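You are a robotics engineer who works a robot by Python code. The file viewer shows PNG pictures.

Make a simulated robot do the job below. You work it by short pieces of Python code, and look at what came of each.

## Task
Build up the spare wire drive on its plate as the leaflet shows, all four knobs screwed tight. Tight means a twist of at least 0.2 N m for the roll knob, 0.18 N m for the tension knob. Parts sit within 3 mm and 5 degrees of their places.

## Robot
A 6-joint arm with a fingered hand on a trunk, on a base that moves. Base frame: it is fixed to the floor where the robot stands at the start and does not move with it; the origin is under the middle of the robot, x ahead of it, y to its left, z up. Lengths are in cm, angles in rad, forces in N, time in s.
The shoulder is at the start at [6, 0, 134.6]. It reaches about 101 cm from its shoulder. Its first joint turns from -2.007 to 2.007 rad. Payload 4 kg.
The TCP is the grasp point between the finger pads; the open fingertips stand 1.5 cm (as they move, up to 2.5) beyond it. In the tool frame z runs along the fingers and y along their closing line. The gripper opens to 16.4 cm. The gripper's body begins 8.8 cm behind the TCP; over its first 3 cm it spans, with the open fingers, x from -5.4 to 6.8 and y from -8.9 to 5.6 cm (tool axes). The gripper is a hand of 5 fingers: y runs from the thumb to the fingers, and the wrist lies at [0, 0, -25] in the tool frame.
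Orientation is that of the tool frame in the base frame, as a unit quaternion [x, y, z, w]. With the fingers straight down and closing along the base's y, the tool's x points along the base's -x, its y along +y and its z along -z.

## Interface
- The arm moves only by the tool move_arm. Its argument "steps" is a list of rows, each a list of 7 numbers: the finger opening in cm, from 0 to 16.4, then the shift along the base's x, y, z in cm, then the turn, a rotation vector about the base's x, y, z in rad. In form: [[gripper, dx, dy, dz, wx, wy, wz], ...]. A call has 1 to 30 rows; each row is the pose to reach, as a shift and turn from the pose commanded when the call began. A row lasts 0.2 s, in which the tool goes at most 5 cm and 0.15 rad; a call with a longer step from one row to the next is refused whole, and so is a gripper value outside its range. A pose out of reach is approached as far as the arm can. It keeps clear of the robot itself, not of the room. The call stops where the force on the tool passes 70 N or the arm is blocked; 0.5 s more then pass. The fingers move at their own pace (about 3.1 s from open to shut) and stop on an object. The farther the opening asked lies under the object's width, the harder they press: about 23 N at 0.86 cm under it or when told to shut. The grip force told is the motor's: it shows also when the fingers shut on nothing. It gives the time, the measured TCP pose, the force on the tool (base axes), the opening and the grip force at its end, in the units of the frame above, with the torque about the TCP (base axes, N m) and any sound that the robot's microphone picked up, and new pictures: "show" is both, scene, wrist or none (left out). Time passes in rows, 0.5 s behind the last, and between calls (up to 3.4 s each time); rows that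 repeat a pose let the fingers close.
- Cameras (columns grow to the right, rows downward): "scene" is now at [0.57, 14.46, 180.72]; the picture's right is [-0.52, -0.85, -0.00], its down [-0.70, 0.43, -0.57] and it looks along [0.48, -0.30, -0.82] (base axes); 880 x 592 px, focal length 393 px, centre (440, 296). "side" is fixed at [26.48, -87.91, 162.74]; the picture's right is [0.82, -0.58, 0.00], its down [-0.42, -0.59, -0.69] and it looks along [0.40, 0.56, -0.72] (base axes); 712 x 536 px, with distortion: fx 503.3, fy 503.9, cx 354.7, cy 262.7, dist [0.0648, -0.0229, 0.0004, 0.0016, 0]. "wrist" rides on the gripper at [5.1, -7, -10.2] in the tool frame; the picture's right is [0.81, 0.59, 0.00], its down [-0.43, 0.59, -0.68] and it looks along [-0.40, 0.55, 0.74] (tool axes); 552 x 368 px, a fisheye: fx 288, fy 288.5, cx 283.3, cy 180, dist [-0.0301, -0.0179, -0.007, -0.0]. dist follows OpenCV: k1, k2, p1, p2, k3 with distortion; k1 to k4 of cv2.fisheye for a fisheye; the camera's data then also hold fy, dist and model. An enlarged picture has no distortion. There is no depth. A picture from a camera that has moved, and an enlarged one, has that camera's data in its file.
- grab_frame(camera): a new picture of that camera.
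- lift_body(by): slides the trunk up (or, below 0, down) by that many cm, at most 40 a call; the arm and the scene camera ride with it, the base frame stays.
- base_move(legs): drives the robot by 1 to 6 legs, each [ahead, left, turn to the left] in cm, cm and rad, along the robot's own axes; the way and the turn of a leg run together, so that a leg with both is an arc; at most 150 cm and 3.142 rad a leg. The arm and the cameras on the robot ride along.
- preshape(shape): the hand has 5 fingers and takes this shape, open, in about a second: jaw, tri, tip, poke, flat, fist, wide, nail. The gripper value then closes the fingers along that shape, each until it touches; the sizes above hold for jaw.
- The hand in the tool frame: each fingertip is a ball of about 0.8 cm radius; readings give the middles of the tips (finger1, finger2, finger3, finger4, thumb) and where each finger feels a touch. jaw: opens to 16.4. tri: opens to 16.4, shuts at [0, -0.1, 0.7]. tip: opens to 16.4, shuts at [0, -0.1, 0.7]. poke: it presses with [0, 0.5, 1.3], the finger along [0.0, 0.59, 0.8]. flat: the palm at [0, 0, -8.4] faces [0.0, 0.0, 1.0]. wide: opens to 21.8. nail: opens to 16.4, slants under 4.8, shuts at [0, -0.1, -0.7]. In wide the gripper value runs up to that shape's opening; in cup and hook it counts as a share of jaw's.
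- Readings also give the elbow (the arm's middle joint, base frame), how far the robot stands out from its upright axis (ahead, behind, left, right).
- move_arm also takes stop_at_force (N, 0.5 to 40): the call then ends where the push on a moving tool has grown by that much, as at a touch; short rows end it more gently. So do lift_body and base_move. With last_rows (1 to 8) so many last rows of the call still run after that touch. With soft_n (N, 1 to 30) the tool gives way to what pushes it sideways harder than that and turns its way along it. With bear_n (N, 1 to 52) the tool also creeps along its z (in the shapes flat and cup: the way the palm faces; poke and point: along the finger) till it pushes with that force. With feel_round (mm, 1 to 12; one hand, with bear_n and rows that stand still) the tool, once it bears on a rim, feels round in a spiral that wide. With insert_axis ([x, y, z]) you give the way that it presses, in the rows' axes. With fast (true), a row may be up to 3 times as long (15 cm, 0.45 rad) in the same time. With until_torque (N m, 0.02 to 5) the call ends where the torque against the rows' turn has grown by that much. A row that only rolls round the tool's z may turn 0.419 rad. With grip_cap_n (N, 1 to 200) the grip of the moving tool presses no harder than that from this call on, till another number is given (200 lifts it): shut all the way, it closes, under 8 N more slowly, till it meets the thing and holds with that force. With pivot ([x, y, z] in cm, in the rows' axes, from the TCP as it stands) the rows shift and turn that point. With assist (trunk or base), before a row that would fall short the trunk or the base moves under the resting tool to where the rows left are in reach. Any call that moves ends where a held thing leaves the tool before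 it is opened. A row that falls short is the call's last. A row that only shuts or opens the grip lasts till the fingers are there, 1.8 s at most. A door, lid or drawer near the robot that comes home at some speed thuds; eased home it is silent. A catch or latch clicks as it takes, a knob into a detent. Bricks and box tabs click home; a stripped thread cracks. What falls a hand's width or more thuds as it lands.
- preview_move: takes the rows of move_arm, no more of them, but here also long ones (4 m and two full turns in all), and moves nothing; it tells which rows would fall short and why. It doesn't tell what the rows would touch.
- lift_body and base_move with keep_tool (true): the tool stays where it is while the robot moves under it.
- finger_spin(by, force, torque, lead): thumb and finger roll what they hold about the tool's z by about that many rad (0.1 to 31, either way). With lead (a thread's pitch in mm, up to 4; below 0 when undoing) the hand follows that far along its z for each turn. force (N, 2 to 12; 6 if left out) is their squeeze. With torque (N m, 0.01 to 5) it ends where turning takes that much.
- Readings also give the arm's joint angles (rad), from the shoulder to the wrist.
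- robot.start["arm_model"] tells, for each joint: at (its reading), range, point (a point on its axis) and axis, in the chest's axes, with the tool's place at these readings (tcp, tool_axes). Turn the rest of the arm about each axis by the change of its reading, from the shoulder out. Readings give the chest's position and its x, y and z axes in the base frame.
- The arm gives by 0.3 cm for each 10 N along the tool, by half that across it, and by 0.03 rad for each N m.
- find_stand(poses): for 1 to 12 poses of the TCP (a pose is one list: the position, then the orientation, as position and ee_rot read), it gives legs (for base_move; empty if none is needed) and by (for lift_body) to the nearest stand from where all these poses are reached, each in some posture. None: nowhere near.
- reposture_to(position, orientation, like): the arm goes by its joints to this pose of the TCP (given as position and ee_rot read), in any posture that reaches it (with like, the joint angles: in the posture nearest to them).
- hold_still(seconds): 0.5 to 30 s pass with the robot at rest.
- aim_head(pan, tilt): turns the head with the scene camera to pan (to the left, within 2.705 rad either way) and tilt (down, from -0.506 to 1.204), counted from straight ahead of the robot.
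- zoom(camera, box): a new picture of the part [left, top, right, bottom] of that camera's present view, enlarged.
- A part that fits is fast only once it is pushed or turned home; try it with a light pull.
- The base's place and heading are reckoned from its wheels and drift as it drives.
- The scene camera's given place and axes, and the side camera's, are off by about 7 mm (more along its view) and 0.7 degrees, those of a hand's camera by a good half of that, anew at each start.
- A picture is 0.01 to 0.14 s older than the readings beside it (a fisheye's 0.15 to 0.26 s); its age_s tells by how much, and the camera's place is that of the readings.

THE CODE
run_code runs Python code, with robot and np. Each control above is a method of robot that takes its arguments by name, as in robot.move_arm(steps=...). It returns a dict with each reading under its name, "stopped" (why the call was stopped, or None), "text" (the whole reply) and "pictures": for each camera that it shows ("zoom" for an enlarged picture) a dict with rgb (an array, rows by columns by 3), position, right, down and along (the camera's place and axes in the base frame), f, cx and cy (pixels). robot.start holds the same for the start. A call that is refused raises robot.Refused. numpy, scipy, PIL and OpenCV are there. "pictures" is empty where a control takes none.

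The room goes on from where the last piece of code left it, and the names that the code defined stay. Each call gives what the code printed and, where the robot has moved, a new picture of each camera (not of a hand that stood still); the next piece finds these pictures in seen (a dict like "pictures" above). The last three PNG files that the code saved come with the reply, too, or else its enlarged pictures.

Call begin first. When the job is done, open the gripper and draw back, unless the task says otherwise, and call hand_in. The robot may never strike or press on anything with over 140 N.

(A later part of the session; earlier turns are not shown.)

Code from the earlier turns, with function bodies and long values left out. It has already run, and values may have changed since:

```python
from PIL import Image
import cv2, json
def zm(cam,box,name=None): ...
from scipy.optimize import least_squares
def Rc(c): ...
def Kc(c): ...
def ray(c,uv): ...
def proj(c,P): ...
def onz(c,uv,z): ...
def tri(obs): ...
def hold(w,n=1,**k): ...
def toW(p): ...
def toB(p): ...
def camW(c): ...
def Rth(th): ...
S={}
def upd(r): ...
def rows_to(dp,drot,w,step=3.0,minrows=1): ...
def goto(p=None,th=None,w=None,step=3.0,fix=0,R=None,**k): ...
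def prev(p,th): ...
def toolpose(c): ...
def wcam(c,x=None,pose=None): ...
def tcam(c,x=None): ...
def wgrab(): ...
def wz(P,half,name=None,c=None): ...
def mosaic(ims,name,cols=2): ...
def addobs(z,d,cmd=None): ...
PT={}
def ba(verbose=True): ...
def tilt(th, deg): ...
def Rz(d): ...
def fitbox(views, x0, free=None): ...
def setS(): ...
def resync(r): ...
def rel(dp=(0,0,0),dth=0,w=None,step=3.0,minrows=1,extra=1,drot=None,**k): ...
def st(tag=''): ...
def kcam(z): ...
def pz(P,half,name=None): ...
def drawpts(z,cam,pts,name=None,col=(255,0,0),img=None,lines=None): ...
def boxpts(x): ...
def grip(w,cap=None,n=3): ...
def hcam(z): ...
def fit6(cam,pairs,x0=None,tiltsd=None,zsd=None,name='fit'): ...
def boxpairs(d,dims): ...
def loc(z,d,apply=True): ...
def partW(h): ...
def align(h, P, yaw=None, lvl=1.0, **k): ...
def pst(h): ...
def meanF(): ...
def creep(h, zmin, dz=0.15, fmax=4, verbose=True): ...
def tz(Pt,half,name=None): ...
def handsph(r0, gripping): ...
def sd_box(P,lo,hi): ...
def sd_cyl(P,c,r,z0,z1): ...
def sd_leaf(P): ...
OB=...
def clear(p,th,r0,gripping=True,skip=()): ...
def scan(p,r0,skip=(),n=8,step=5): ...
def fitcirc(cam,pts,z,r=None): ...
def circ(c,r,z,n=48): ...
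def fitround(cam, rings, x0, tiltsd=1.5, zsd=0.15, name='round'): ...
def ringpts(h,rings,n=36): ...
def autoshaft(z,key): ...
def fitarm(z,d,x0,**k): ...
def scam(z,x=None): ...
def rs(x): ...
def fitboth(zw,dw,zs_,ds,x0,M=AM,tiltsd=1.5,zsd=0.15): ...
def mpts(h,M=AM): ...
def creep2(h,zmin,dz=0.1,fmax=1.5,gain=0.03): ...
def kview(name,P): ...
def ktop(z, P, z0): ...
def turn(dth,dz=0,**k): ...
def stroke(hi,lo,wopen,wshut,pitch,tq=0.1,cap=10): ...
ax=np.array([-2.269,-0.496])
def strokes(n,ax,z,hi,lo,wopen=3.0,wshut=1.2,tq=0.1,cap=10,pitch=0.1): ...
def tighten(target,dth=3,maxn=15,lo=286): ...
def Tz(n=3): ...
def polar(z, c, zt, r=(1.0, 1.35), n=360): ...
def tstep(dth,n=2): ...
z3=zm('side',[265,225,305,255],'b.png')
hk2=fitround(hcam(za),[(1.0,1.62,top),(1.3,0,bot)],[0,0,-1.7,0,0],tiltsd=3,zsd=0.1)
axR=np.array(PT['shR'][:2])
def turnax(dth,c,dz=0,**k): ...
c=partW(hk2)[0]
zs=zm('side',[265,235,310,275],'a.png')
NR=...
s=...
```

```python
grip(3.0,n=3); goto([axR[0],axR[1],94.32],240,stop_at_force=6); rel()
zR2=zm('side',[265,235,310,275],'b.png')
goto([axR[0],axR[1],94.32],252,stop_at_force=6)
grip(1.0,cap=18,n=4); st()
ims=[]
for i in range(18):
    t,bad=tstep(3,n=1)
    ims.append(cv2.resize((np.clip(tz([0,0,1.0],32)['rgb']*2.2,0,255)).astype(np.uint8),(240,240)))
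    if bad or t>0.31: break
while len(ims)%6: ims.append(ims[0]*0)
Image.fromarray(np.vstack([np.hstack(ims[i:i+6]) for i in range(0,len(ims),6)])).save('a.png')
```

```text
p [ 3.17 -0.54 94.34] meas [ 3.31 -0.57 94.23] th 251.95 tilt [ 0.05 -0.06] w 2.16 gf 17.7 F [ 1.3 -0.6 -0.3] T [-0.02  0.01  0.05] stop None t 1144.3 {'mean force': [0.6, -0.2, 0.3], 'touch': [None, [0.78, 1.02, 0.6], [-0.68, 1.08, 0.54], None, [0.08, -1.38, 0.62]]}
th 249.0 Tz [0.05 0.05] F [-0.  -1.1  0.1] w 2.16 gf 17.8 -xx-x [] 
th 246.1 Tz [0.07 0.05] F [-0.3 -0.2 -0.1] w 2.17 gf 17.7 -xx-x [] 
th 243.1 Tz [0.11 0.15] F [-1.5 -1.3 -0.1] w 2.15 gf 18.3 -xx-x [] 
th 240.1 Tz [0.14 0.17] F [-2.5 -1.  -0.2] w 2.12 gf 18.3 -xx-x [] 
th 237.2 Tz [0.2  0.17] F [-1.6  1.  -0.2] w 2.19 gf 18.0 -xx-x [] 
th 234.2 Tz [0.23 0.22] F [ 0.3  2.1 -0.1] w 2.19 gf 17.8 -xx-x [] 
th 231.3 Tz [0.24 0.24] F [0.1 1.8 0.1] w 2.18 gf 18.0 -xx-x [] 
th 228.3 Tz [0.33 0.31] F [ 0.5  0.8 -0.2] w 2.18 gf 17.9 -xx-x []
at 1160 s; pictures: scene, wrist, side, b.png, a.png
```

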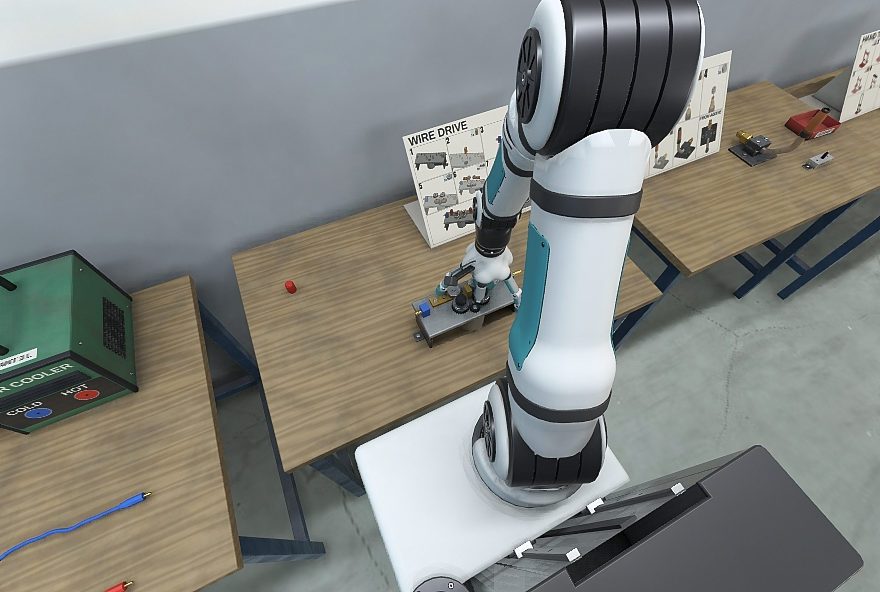

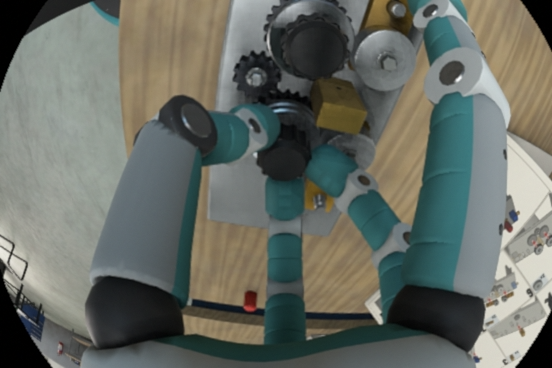

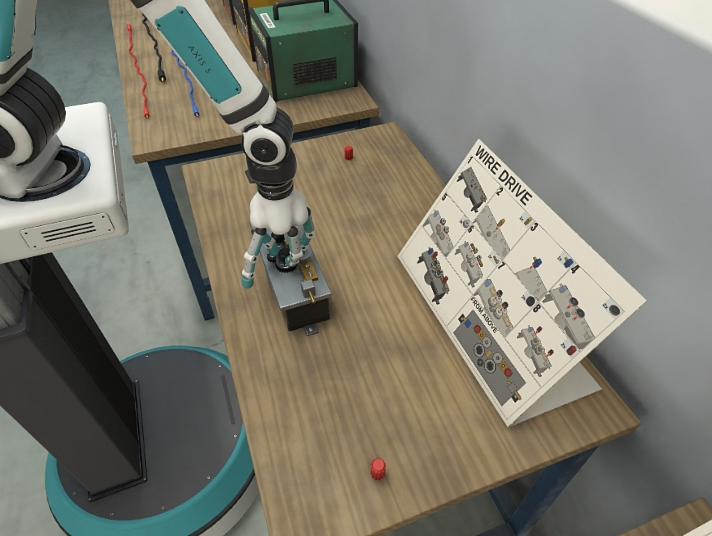

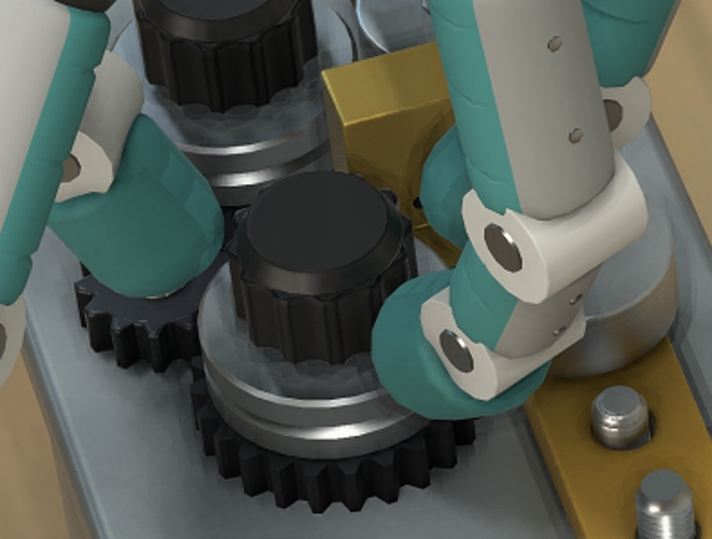

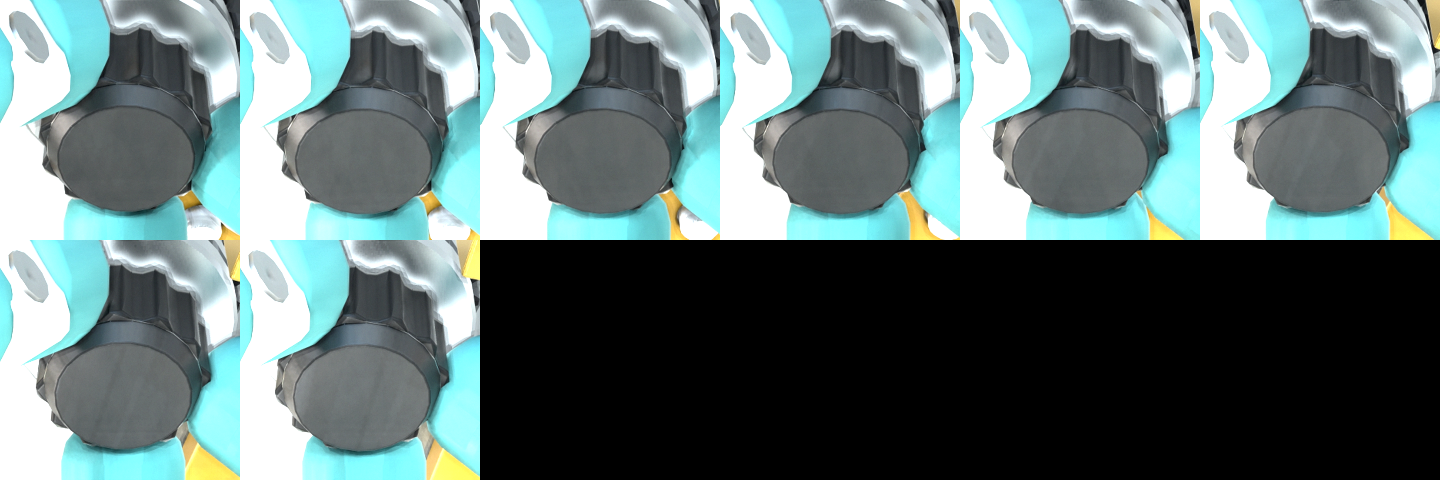

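```python
rel(dth=6,extra=1); grip(3.0,n=3); goto([axR[0],axR[1],94.32],240,stop_at_force=6); rel()
zR3=zm('side',[265,235,310,275])
br=lambda im:np.clip(im.astype(float)*2.5,0,255).astype(np.uint8)
Image.fromarray(cv2.resize(np.hstack([br(zR2['rgb'][150:390,210:430]),br(zR3['rgb'][150:390,210:430])]),None,fx=3,fy=3,interpolation=cv2.INTER_CUBIC)).save('a.png')
goto([None,None,103]); goto([14,0,104],240)
OB['kR']=('c',axR.copy(),1.3,92.45,94.3); OB.pop('knobR',None)
zB=zm('side',[262,226,310,274],'b.png')
sc=scam(zB)
im=drawpts(zB,sc,np.r_[circ(ax,1.0,94.2),circ(ax,1.85,92.45),circ(axR,1.0,94.2),circ(axR,1.85,92.45)])
Image.fromarray(cv2.resize(im,None,fx=2,fy=2,interpolation=cv2.INTER_CUBIC)).save('b.png')
```

```text
at 1168 s; pictures: scene, wrist, side, a.png, b.png
```

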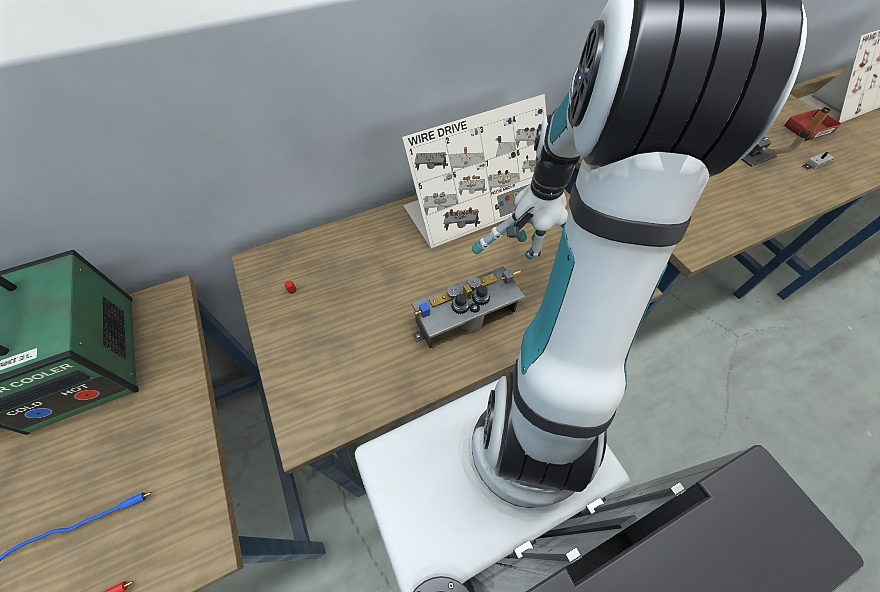

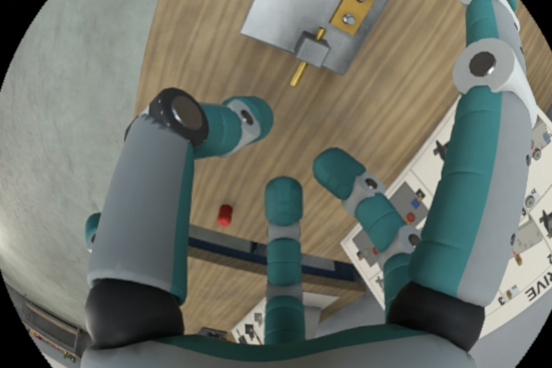

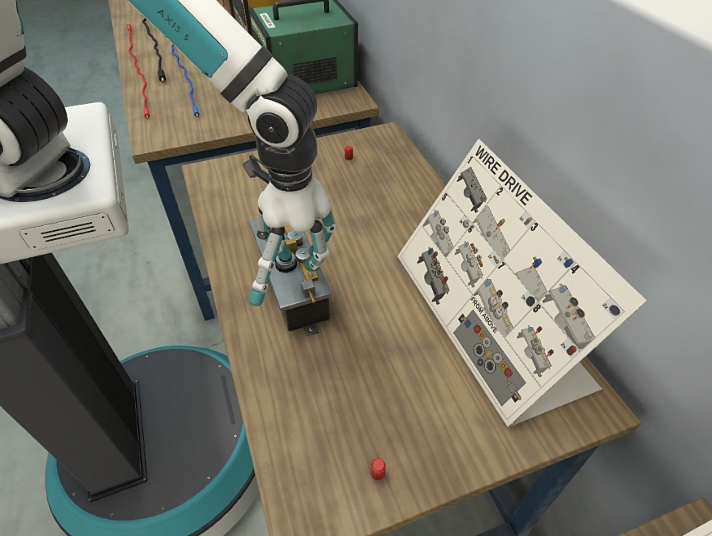

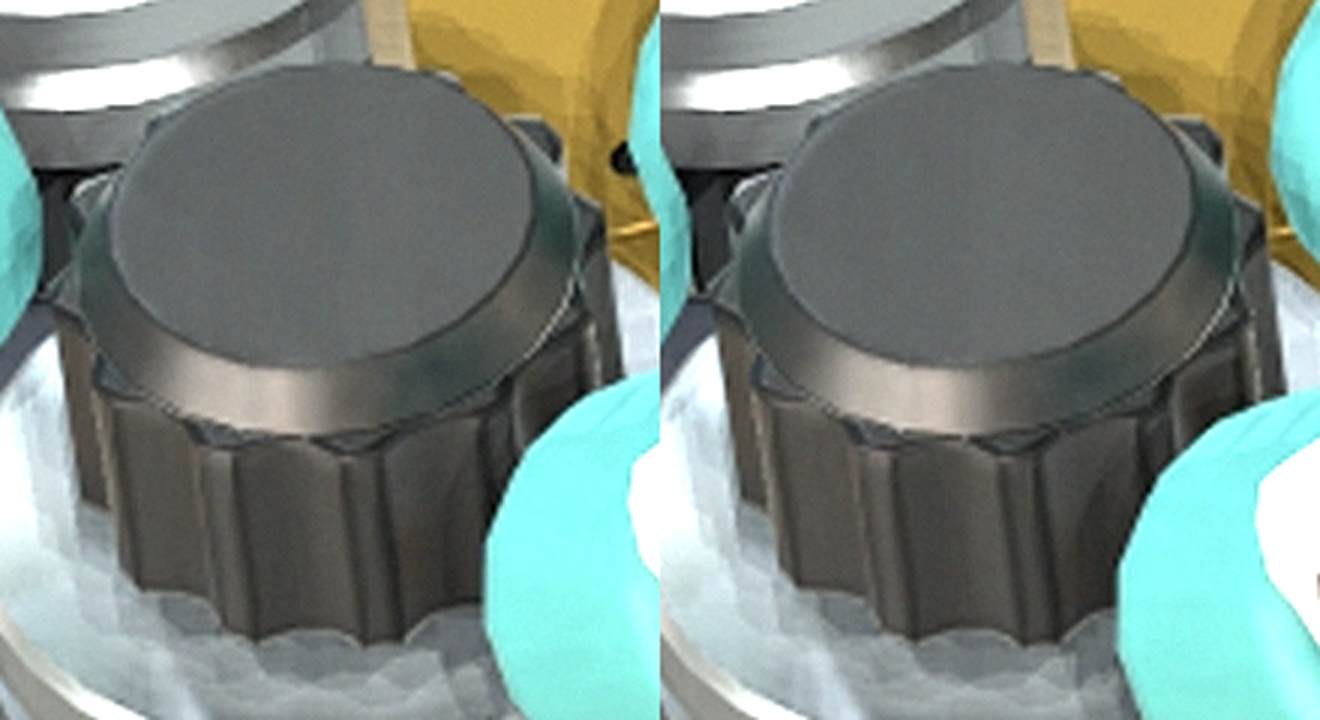

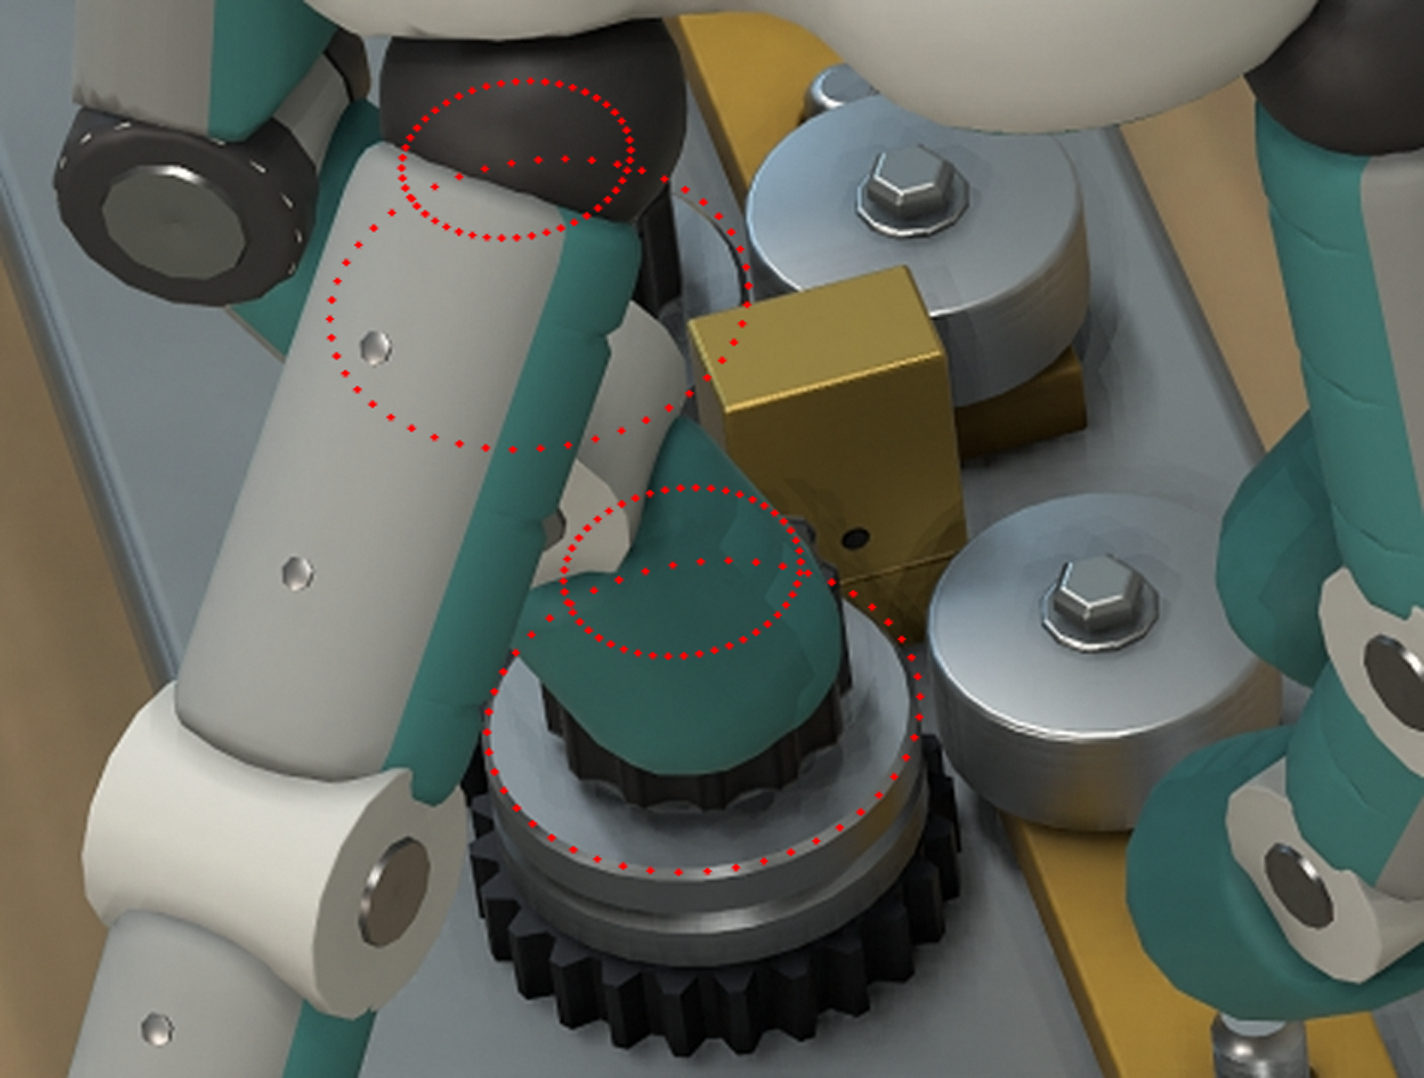

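```python
goto([43.1,2.0,102],270,w=3.6); goto([43.1,2.0,90.5],270,stop_at_force=8); rel(); st()
zB=zm('side',[262,226,310,274])
sc=scam(zB)
im=cv2.resize(br(zB['rgb'])//1,None,fx=2,fy=2,interpolation=cv2.INTER_CUBIC)
im=cv2.resize(np.clip(zB['rgb']*1.6,0,255).astype(np.uint8),None,fx=2,fy=2,interpolation=cv2.INTER_CUBIC)
for P in np.r_[circ(ax,1.0,94.2,24),circ(ax,1.8,92.47,36),circ(axR,1.0,94.2,24),circ(axR,1.8,92.47,36)]:
    u=proj(sc,P)*2+0.5; cv2.circle(im,(int(u[0]*16),int(u[1]*16)),20,(255,0,0),-1,cv2.LINE_AA,4)
Image.fromarray(im).save('b.png')
za=pz([43.1,2.0,83.5],40,'a.png')
```

```text
p [43.06  1.99 90.55] meas [42.98  1.95 90.66] th 269.91 tilt [-0.05 -0.06] w 3.46 gf 0.0 F [ 0.3 -0.7  0.4] T [-0.03  0.05  0.02] stop None t 1176.7 {'mean force': [0.3, 0.0, -0.4]}
at 1177 s; pictures: scene, wrist, side, b.png, a.png
```

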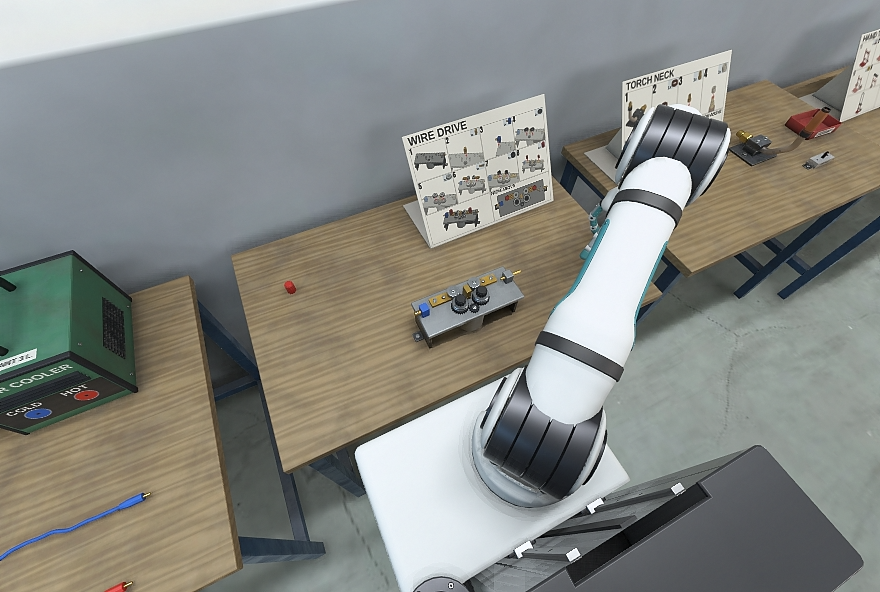

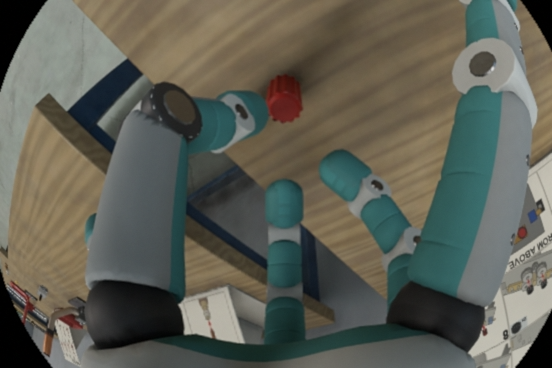

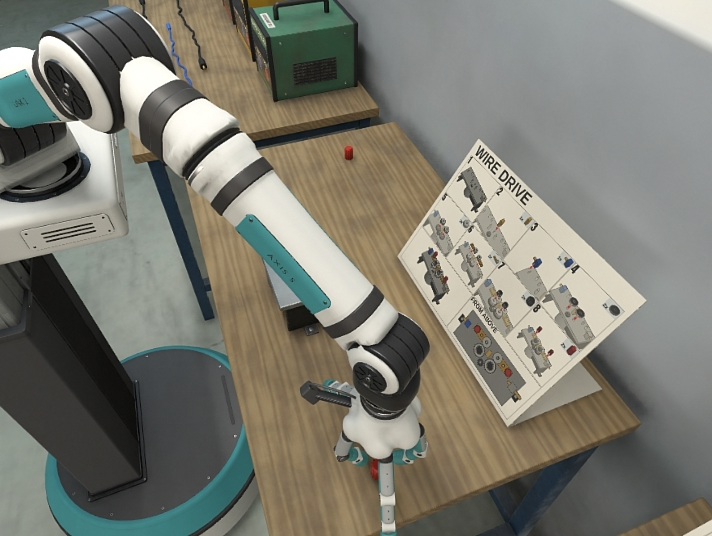

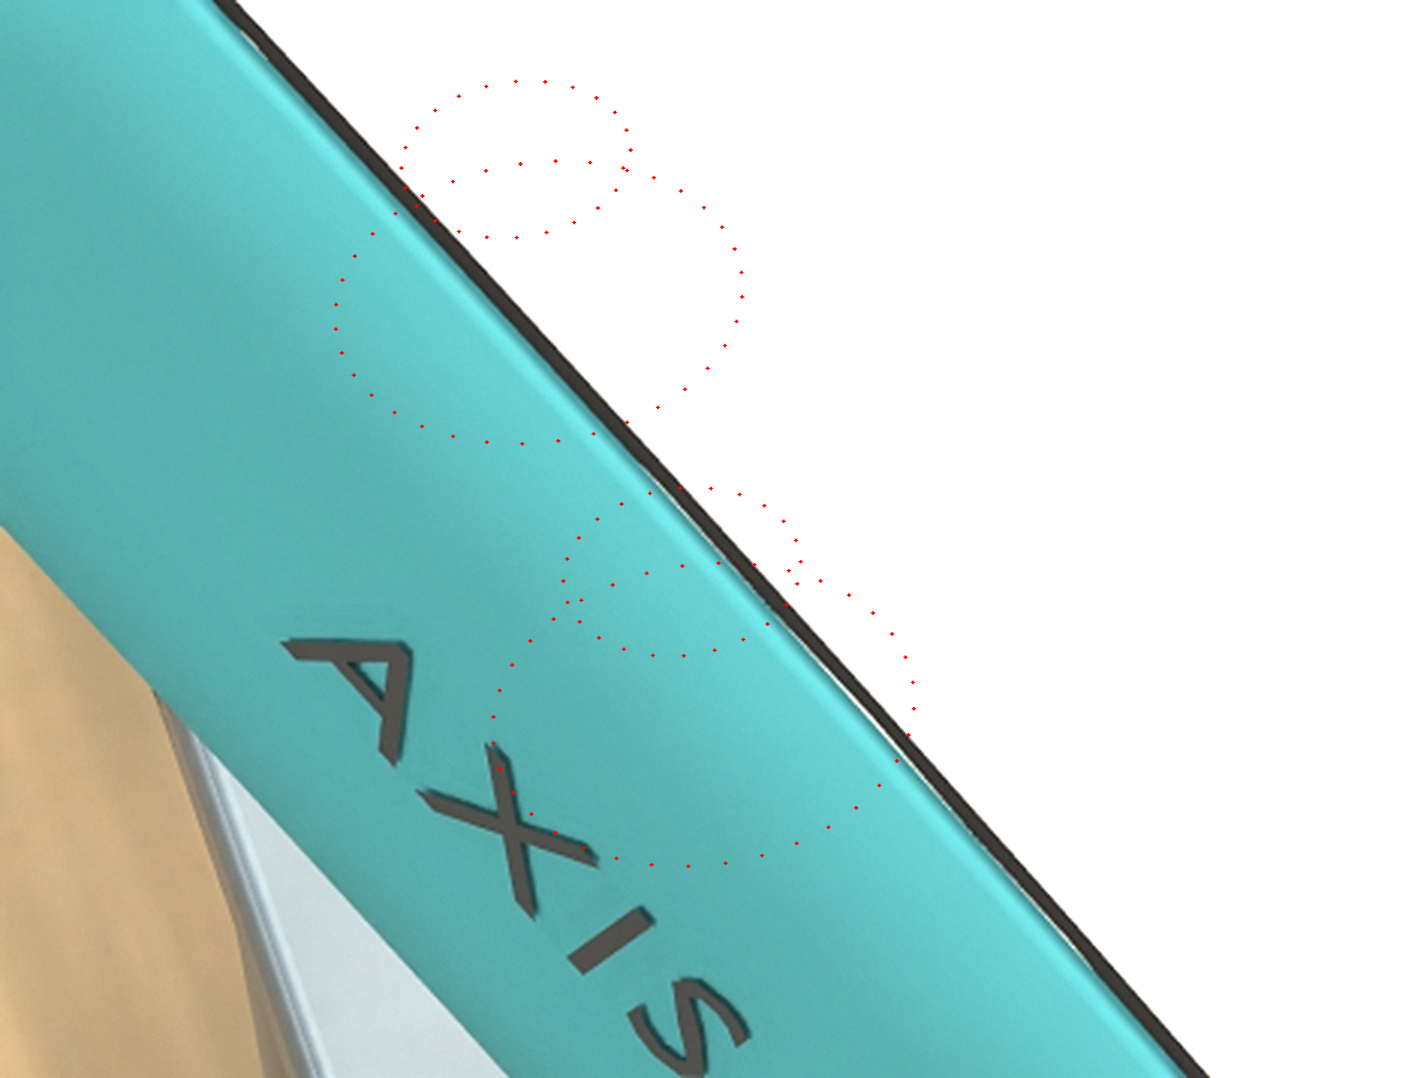

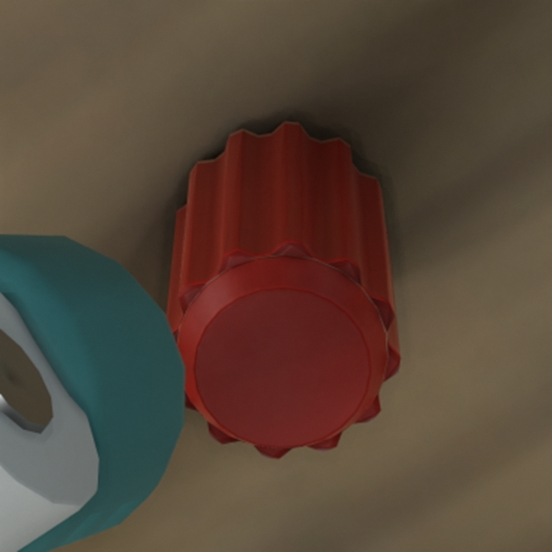

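```python
from scipy.ndimage import map_coordinates, gaussian_filter
def rect(z,cam,c,zz,half=2.2,n=440):
    g=np.linspace(-half,half,n); X,Y=np.meshgrid(g,-g); P=np.c_[c[0]+X.ravel(),c[1]+Y.ravel(),np.full(n*n,zz)]
    uv=proj(cam,P).reshape(n,n,2).astype(np.float32); return cv2.remap(z['rgb'],uv[...,0],uv[...,1],cv2.INTER_CUBIC)
def ringfit(z,cam,c,zz,r,angs,win=0.12):
    g=gaussian_filter(z['rgb'].astype(float).mean(2),0.8); rs=np.linspace(r-win,r+win,61); pts=[]
    for a in np.radians(angs):
        P=np.c_[c[0]+rs*np.cos(a),c[1]+rs*np.sin(a),np.full(len(rs),zz)]; uv=proj(cam,P); v=map_coordinates(g,[uv[:,1],uv[:,0]],order=1)
        i=np.argmax(np.abs(np.gradient(v))); pts.append(P[i,:2])
    pts=np.array(pts); s=least_squares(lambda x:np.linalg.norm(pts-x[:2],axis=1)-x[2],[c[0],c[1],r],loss='soft_l1',f_scale=0.01)
    return np.r_[s.x[:2]-c[:2],s.x[2],np.median(np.abs(s.fun))].round(3)
ims=[]
for z_,c in((z3,ax),(zR3,axR)):
    cam=scam(z_); row=[]
    for zz,r in((94.22,1.0),(92.47,1.8)):
        im=np.ascontiguousarray(np.clip(rect(z_,cam,c,zz).astype(float)*(2.5 if r==1 else 1.5),0,255).astype(np.uint8)); 
        for a in np.linspace(0,2*np.pi,48): cv2.circle(im,(int(16*(219.5+r*99.8*np.cos(a))),int(16*(219.5+r*99.8*np.sin(a)))),16,(255,0,0),-1,cv2.LINE_AA,4)
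        row.append(im)
    print(ringfit(z_,cam,c,94.22,1.0,np.arange(0,360,8)))
    ims.append(np.hstack(row))
Image.fromarray(np.vstack(ims)).save('b.png')
top=[(283,289),(325,298),(357,325),(370,365),(360,408),(330,437),(283,447),(235,435),(203,400),(195,365),(207,325),(240,299)]
bot=[(195,163),(240,130),(291,122),(342,139),(377,179)]
for zt in(84.4,84.6,84.8,85.0): print(zt,fitcirc(za['K'],top,zt).round(3))
for zt in(81.9,82,82.1): print(zt,fitcirc(za['K'],bot,zt).round(3))
```

```text
[-0.023 -0.003  1.     0.013]
[-0.011 -0.017  1.005  0.016]
84.4 [43.285  2.38   0.889  0.017]
84.6 [43.221  2.292  0.878  0.017]
84.8 [43.157  2.205  0.867  0.017]
85.0 [43.094  2.118  0.857  0.017]
81.9 [43.075  2.066  1.178  0.006]
82 [43.049  2.03   1.172  0.006]
82.1 [43.022  1.994  1.165  0.006]
at 1177 s; pictures: b.png
```

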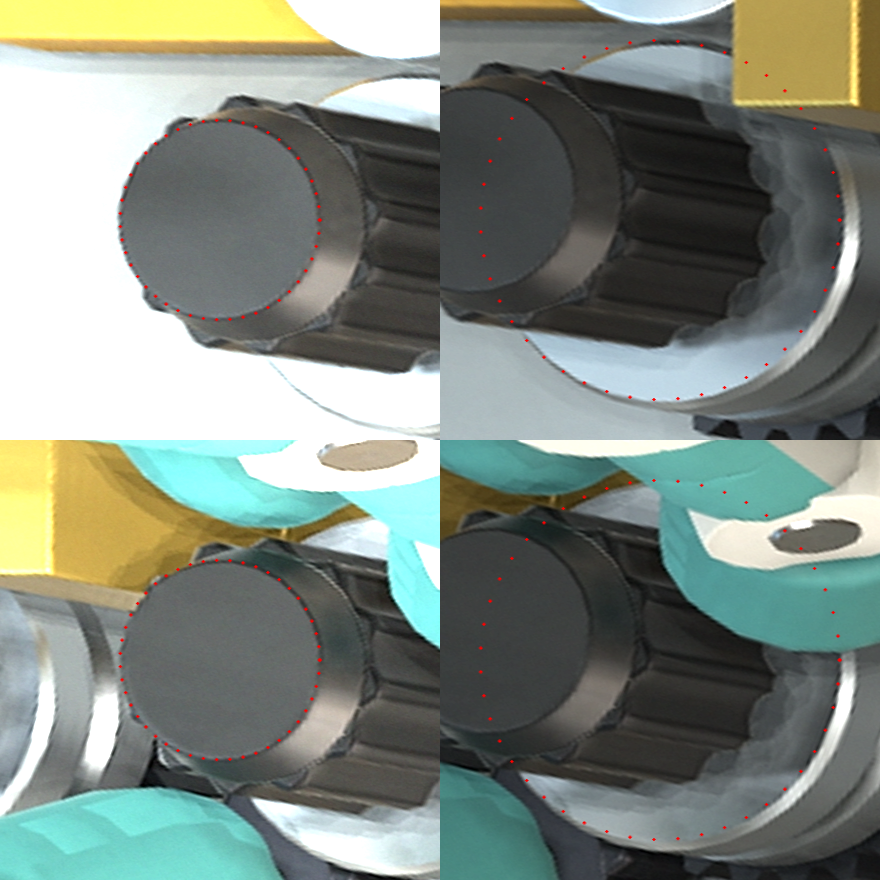

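```python
sL=np.array(PT['stL'][:2]); sR=np.array(PT['stR'][:2])
for nm,c,sk in(('R',sR,('stR',)),('L',sL,('stL',))):
    for zz in(94.0,94.3):
        print(nm,zz,' '.join('%d:%.1f%s'%(th,*min(clear([c[0],c[1],zz],th,2.2,True,sk)[0],clear([c[0],c[1],zz],th,2.2,False,sk)[0],clear([c[0],c[1],zz],th,1.9,True,sk)[0])) for th in range(90,450,10)))
```

```text
R 94.0 90:0.2tube 100:0.0out 110:-0.2out 120:-1.0kL 130:-1.0kL 140:-0.4out 150:-0.1out 160:0.2tube 170:0.1out 180:-0.2out 190:-0.3out 200:-0.5out 210:-0.5out 220:-0.2out 230:0.2out 240:0.4aL 250:-0.0hL 260:-0.2kL 270:-1.0kL 280:-0.4kL 290:0.4tube 300:0.3tube 310:0.2out 320:-0.1out 330:-0.3out 340:-0.4out 350:-0.5out 360:-0.3out 370:0.0out 380:0.4out 390:0.7aR 400:0.7aR 410:0.8aR 420:0.7kR 430:0.5tube 440:0.3tube
R 94.3 90:0.4out 100:0.1out 110:-0.1out 120:-0.7kL 130:-0.7kL 140:-0.2out 150:0.0out 160:0.3out 170:0.2out 180:-0.0out 190:-0.2out 200:-0.3out 210:-0.3out 220:-0.1out 230:0.3out 240:0.6out 250:0.2hL 260:-0.2kL 270:-0.8kL 280:-0.4kL 290:0.7tube 300:0.6tube 310:0.3out 320:0.1out 330:-0.1out 340:-0.2out 350:-0.3out 360:-0.2out 370:0.1out 380:0.5out 390:0.8out 400:0.9aR 410:1.0aR 420:0.8kR 430:0.7kR 440:0.6tube
L 94.0 90:0.4blue 100:0.6kL 110:0.5kL 120:0.7kL 130:0.8aL 140:0.7aL 150:0.7aL 160:0.6blue 170:0.2blue 180:-0.2blue 190:-0.4blue 200:-0.3blue 210:-0.2blue 220:-0.0blue 230:0.2blue 240:0.6blue 250:0.6kL 260:-0.6kR 270:-1.0kR 280:-0.1kR 290:-0.0hR 300:0.5aR 310:0.3blue 320:-0.0blue 330:-0.3blue 340:-0.4blue 350:-0.2blue 360:-0.1blue 370:0.1blue 380:0.4blue 390:0.0blue 400:-0.3blue 410:-1.0kR 420:-0.8kR 430:-0.1blue 440:0.1blue
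L 94.3 90:0.5blue 100:0.8kL 110:0.7kL 120:0.8kL 130:1.0aL 140:0.9aL 150:0.9aL 160:0.6blue 170:0.3blue 180:-0.0blue 190:-0.2blue 200:-0.2blue 210:-0.1blue 220:0.1blue 230:0.4blue 240:0.7blue 250:0.8kL 260:-0.5kR 270:-0.8kR 280:-0.1kR 290:0.2hR 300:0.7aR 310:0.4blue 320:0.1blue 330:-0.2blue 340:-0.2blue 350:-0.1blue 360:0.1blue 370:0.3blue 380:0.5blue 390:0.1blue 400:-0.1blue 410:-0.7kR 420:-0.7kR 430:0.0blue 440:0.2blue
at 1177 s; pictures: none, as the robot has not moved
```

```python
goto([43.05,2.04,87.5],270); goto([43.05,2.04,85.0],270,stop_at_force=3); rel(); st()
za=tz([0,0,1.2],44,'a.png')
drawpts(za,hcam(za),ringpts(np.array([0,0,-3.0,0,0,0]),[(0.85,3.18),(1.16,0)]),'b.png');
```

```text
p [43.05  2.04 85.  ] meas [43.07  2.04 85.04] th 270.07 tilt [0.01 0.06] w 3.46 gf 0.0 F [ 0.9  0.4 -1. ] T [-0.01 -0.01  0.02] stop None t 1179.9 {'mean force': [-0.1, 0.2, -0.4]}
at 1180 s; pictures: scene, wrist, side, a.png, b.png
```

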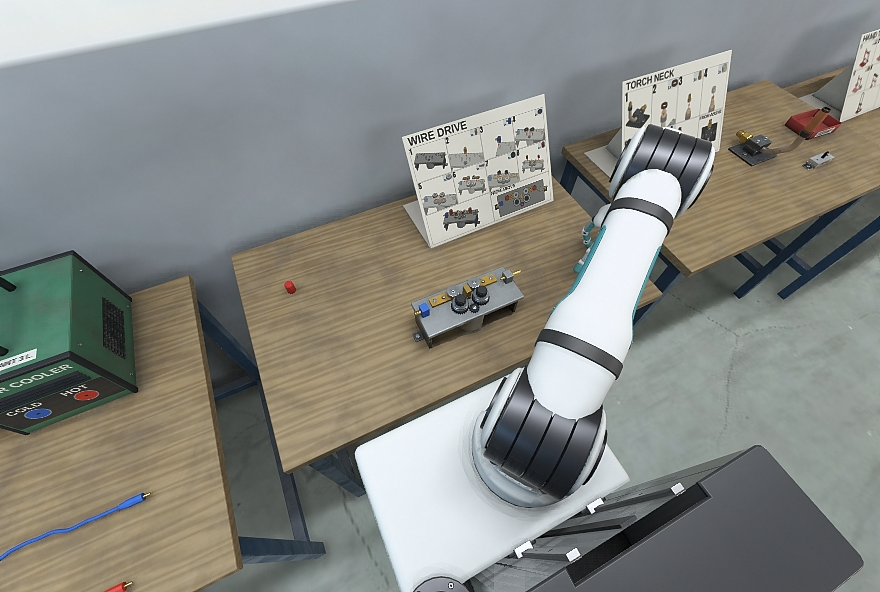

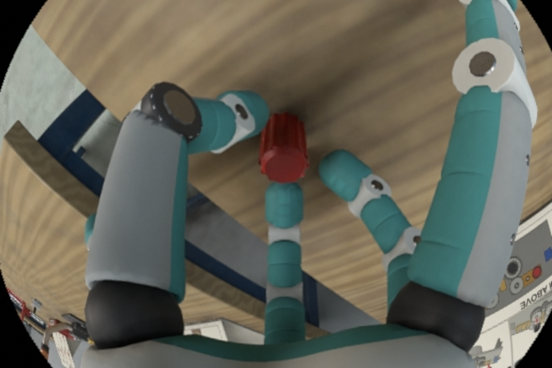

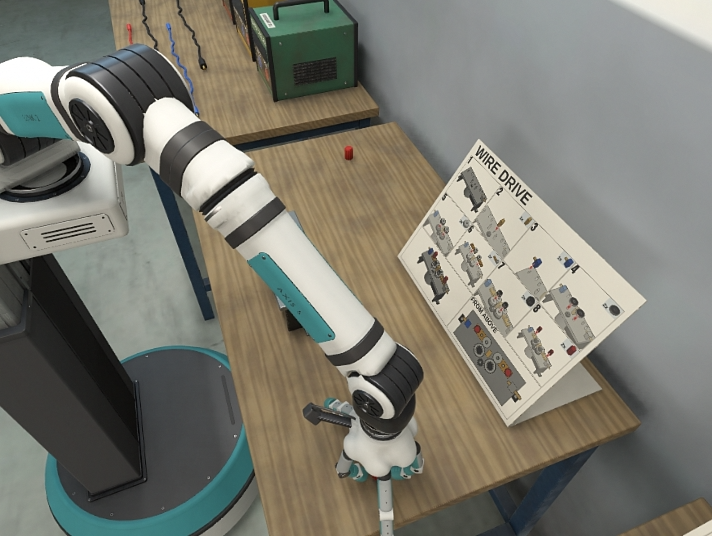

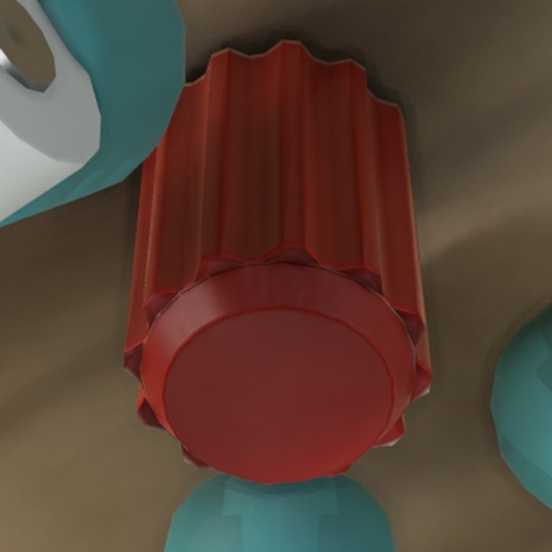

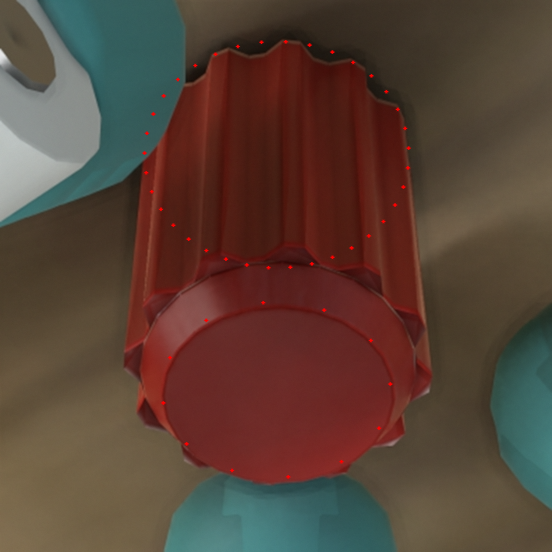

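```python
top=[(278,308),(330,316),(372,345),(392,390),(384,430),(345,468),(280,484),(215,470),(175,432),(163,392),(180,345),(225,316)]
bot=[(228,49),(291,41),(354,60),(399,105)]
hc=hcam(za)
for H in (3.15,3.2,3.25): fitround(hc,[(0.85,H,top),(1.16,0,bot)],[0,0,-3.0,0,0],tiltsd=3,zsd=0.05)
grip(1.0,cap=10,n=5); st()
rel([0,0,2.4],step=0.8); goto([None,None,102]); rel(); st()
za=tz([0,0,1.2],44,'a.png')
```

```text
round [-0.075 -0.052 -2.851 -0.443  0.702] sd [0.015 0.021 0.029 0.303 0.273] res [-0.02  0.12  0.01 -0.05  0.04  0.18  0.21  0.19 -0.1  -0.05  0.16  0.1   0.1   0.08  0.06 -0.04]
round [-0.057 -0.025 -2.907 -0.05   0.44 ] sd [0.015 0.021 0.029 0.298 0.268] res [-0.05  0.1   0.01 -0.04  0.03  0.13  0.13  0.14 -0.12 -0.04  0.16  0.07  0.08  0.04  0.04 -0.03]
round [-0.04   0.001 -2.961  0.343  0.18 ] sd [0.015 0.021 0.029 0.293 0.263] res [-0.09  0.07  0.   -0.04  0.02  0.08  0.06  0.08 -0.13 -0.04  0.15  0.04  0.05  0.    0.01 -0.02]
 p [43.05  2.04 85.  ] meas [43.07  2.04 85.04] th 270.07 tilt [0.01 0.06] w 1.73 gf 9.4 F [-0.3 -0.7 -0.3] T [-0.04  0.02  0.03] stop None t 1182.5 {'mean force': [0.1, -0.0, 0.4], 'touch': [None, [0.75, 0.9, 0.64], [-0.65, 0.9, 0.69], None, [-0.04, -1.06, 0.62]]}
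 p [ 43.11   2.09 102.02] meas [ 43.18   2.18 102.09] th 270.16 tilt [0.04 0.05] w 1.8 gf 10.4 F [-0.1 -0.3  0.1] T [ 0.01 -0.01  0.02] stop None t 1185.6 {'mean force': [-0.0, 0.4, -0.2], 'touch': [None, [0.66, 0.89, 0.61], [-0.77, 0.93, 0.61], None, [-0.11, -1.17, 0.6]]}
at 1186 s; pictures: scene, wrist, side, a.png
```

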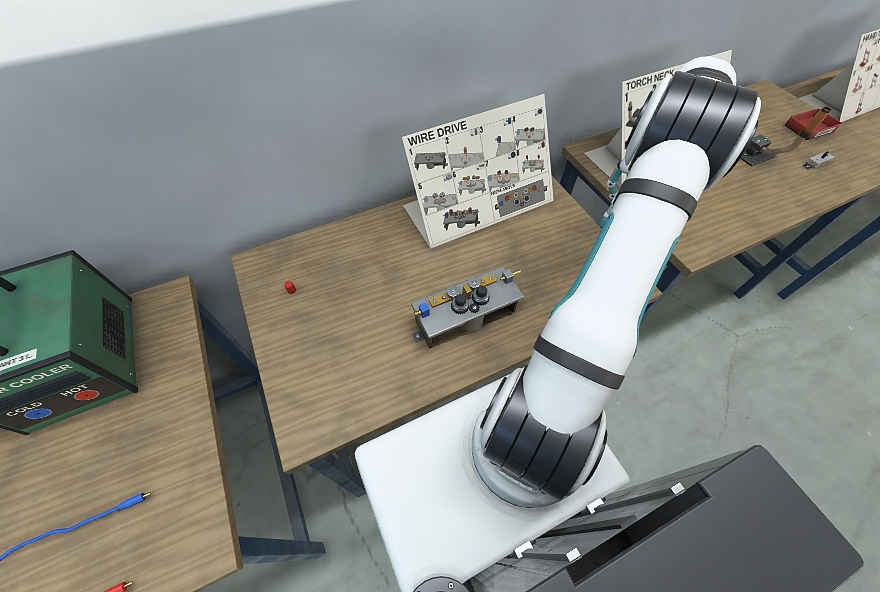

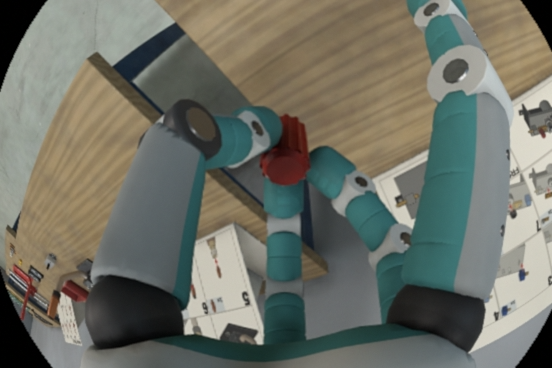

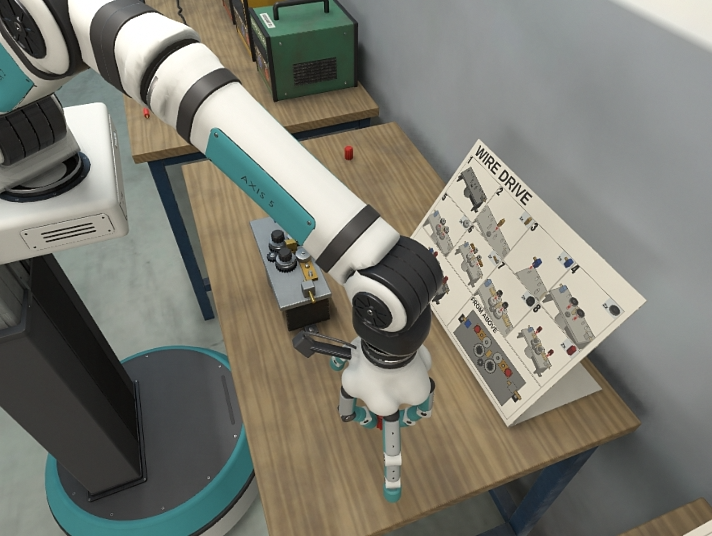

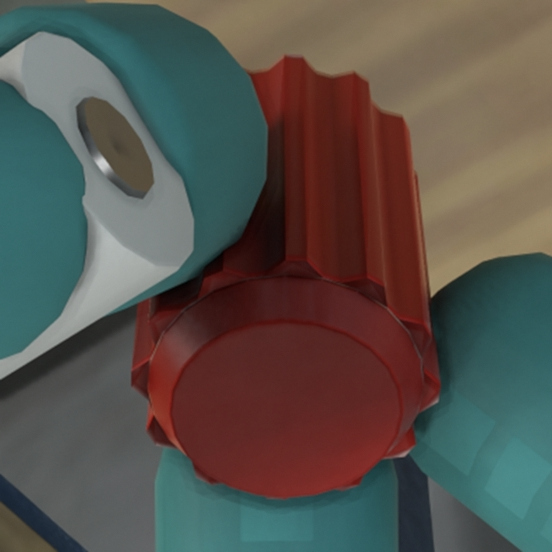

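```python
top=[(286,321),(338,329),(380,357),(401,403),(393,443),(353,481),(288,497),(224,484),(183,446),(171,405),(188,358),(233,329)]
bot=[(294,56),(360,72),(405,117)]
RR=lambda t,b:[(0.85,3.22,t),(1.16,0,b)]
hr=fitround(hcam(za),RR(top,bot),[0,0,-2.93,0,0],tiltsd=3,zsd=0.05)
goto([sR[0],sR[1],102],270); goto(None,398); st(); print(S['r']['joint angles'],S['r']["joints allow a turn about the tool's z of"])
align(hr,[sR[0],sR[1],94.6],lvl=0.8,stop_at_force=5); rel(); st()
zb=pz([sR[0],sR[1],92.2],50,'b.png')
drawpts(zb,zb['K'],np.r_[np.array([PT[k] for k in PT]),circ(sR,0.4,92.1,12),ringpts(np.r_[partW(hr)[0],0,0,0],[(1.16,0)])],'b.png')
print({k:proj(zb['K'],PT[k]).round(0) for k in ('stR','pvR')})
```

```text
round [-0.047  0.119 -2.862  0.833  0.148] sd [0.015 0.029 0.03  0.385 0.285] res [-0.09  0.06  0.04  0.01  0.06  0.06  0.05  0.14 -0.07 -0.02  0.16  0.05 -0.    0.14 -0.09]
 p [  7.85   2.93 101.95] meas [  7.88   2.89 101.93] th 398.07 tilt [-0.08 -0.15] w 1.71 gf 10.1 F [-0.5  0.1  0.2] T [-0.02 -0.04  0.  ] stop None t 1193.3 {'touch': [None, [0.77, 0.94, 0.57], [-0.6, 0.87, 0.75], None, [0.01, -1.08, 0.68]]}
[0.464, 0.267, 0.0, 2.145, 0.002, 0.733, -2.709] [5.585, -0.175]
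 p [ 7.91  2.97 97.5 ] meas [ 7.91  2.91 97.6 ] th 398.04 tilt [0.4  0.45] w 1.71 gf 9.8 F [-0.3  0.  -0.4] T [ 0.01 -0.01  0.02] stop None t 1196.0 {'mean force': [-0.1, 0.1, -0.1], 'touch': [None, [0.74, 0.86, 0.6], [-0.72, 0.93, 0.63], None, [-0.02, -1.09, 0.76]]}
{'stR': array([275., 292.]), 'pvR': array([268., 427.])}
at 1197 s; pictures: scene, wrist, side, b.png
```

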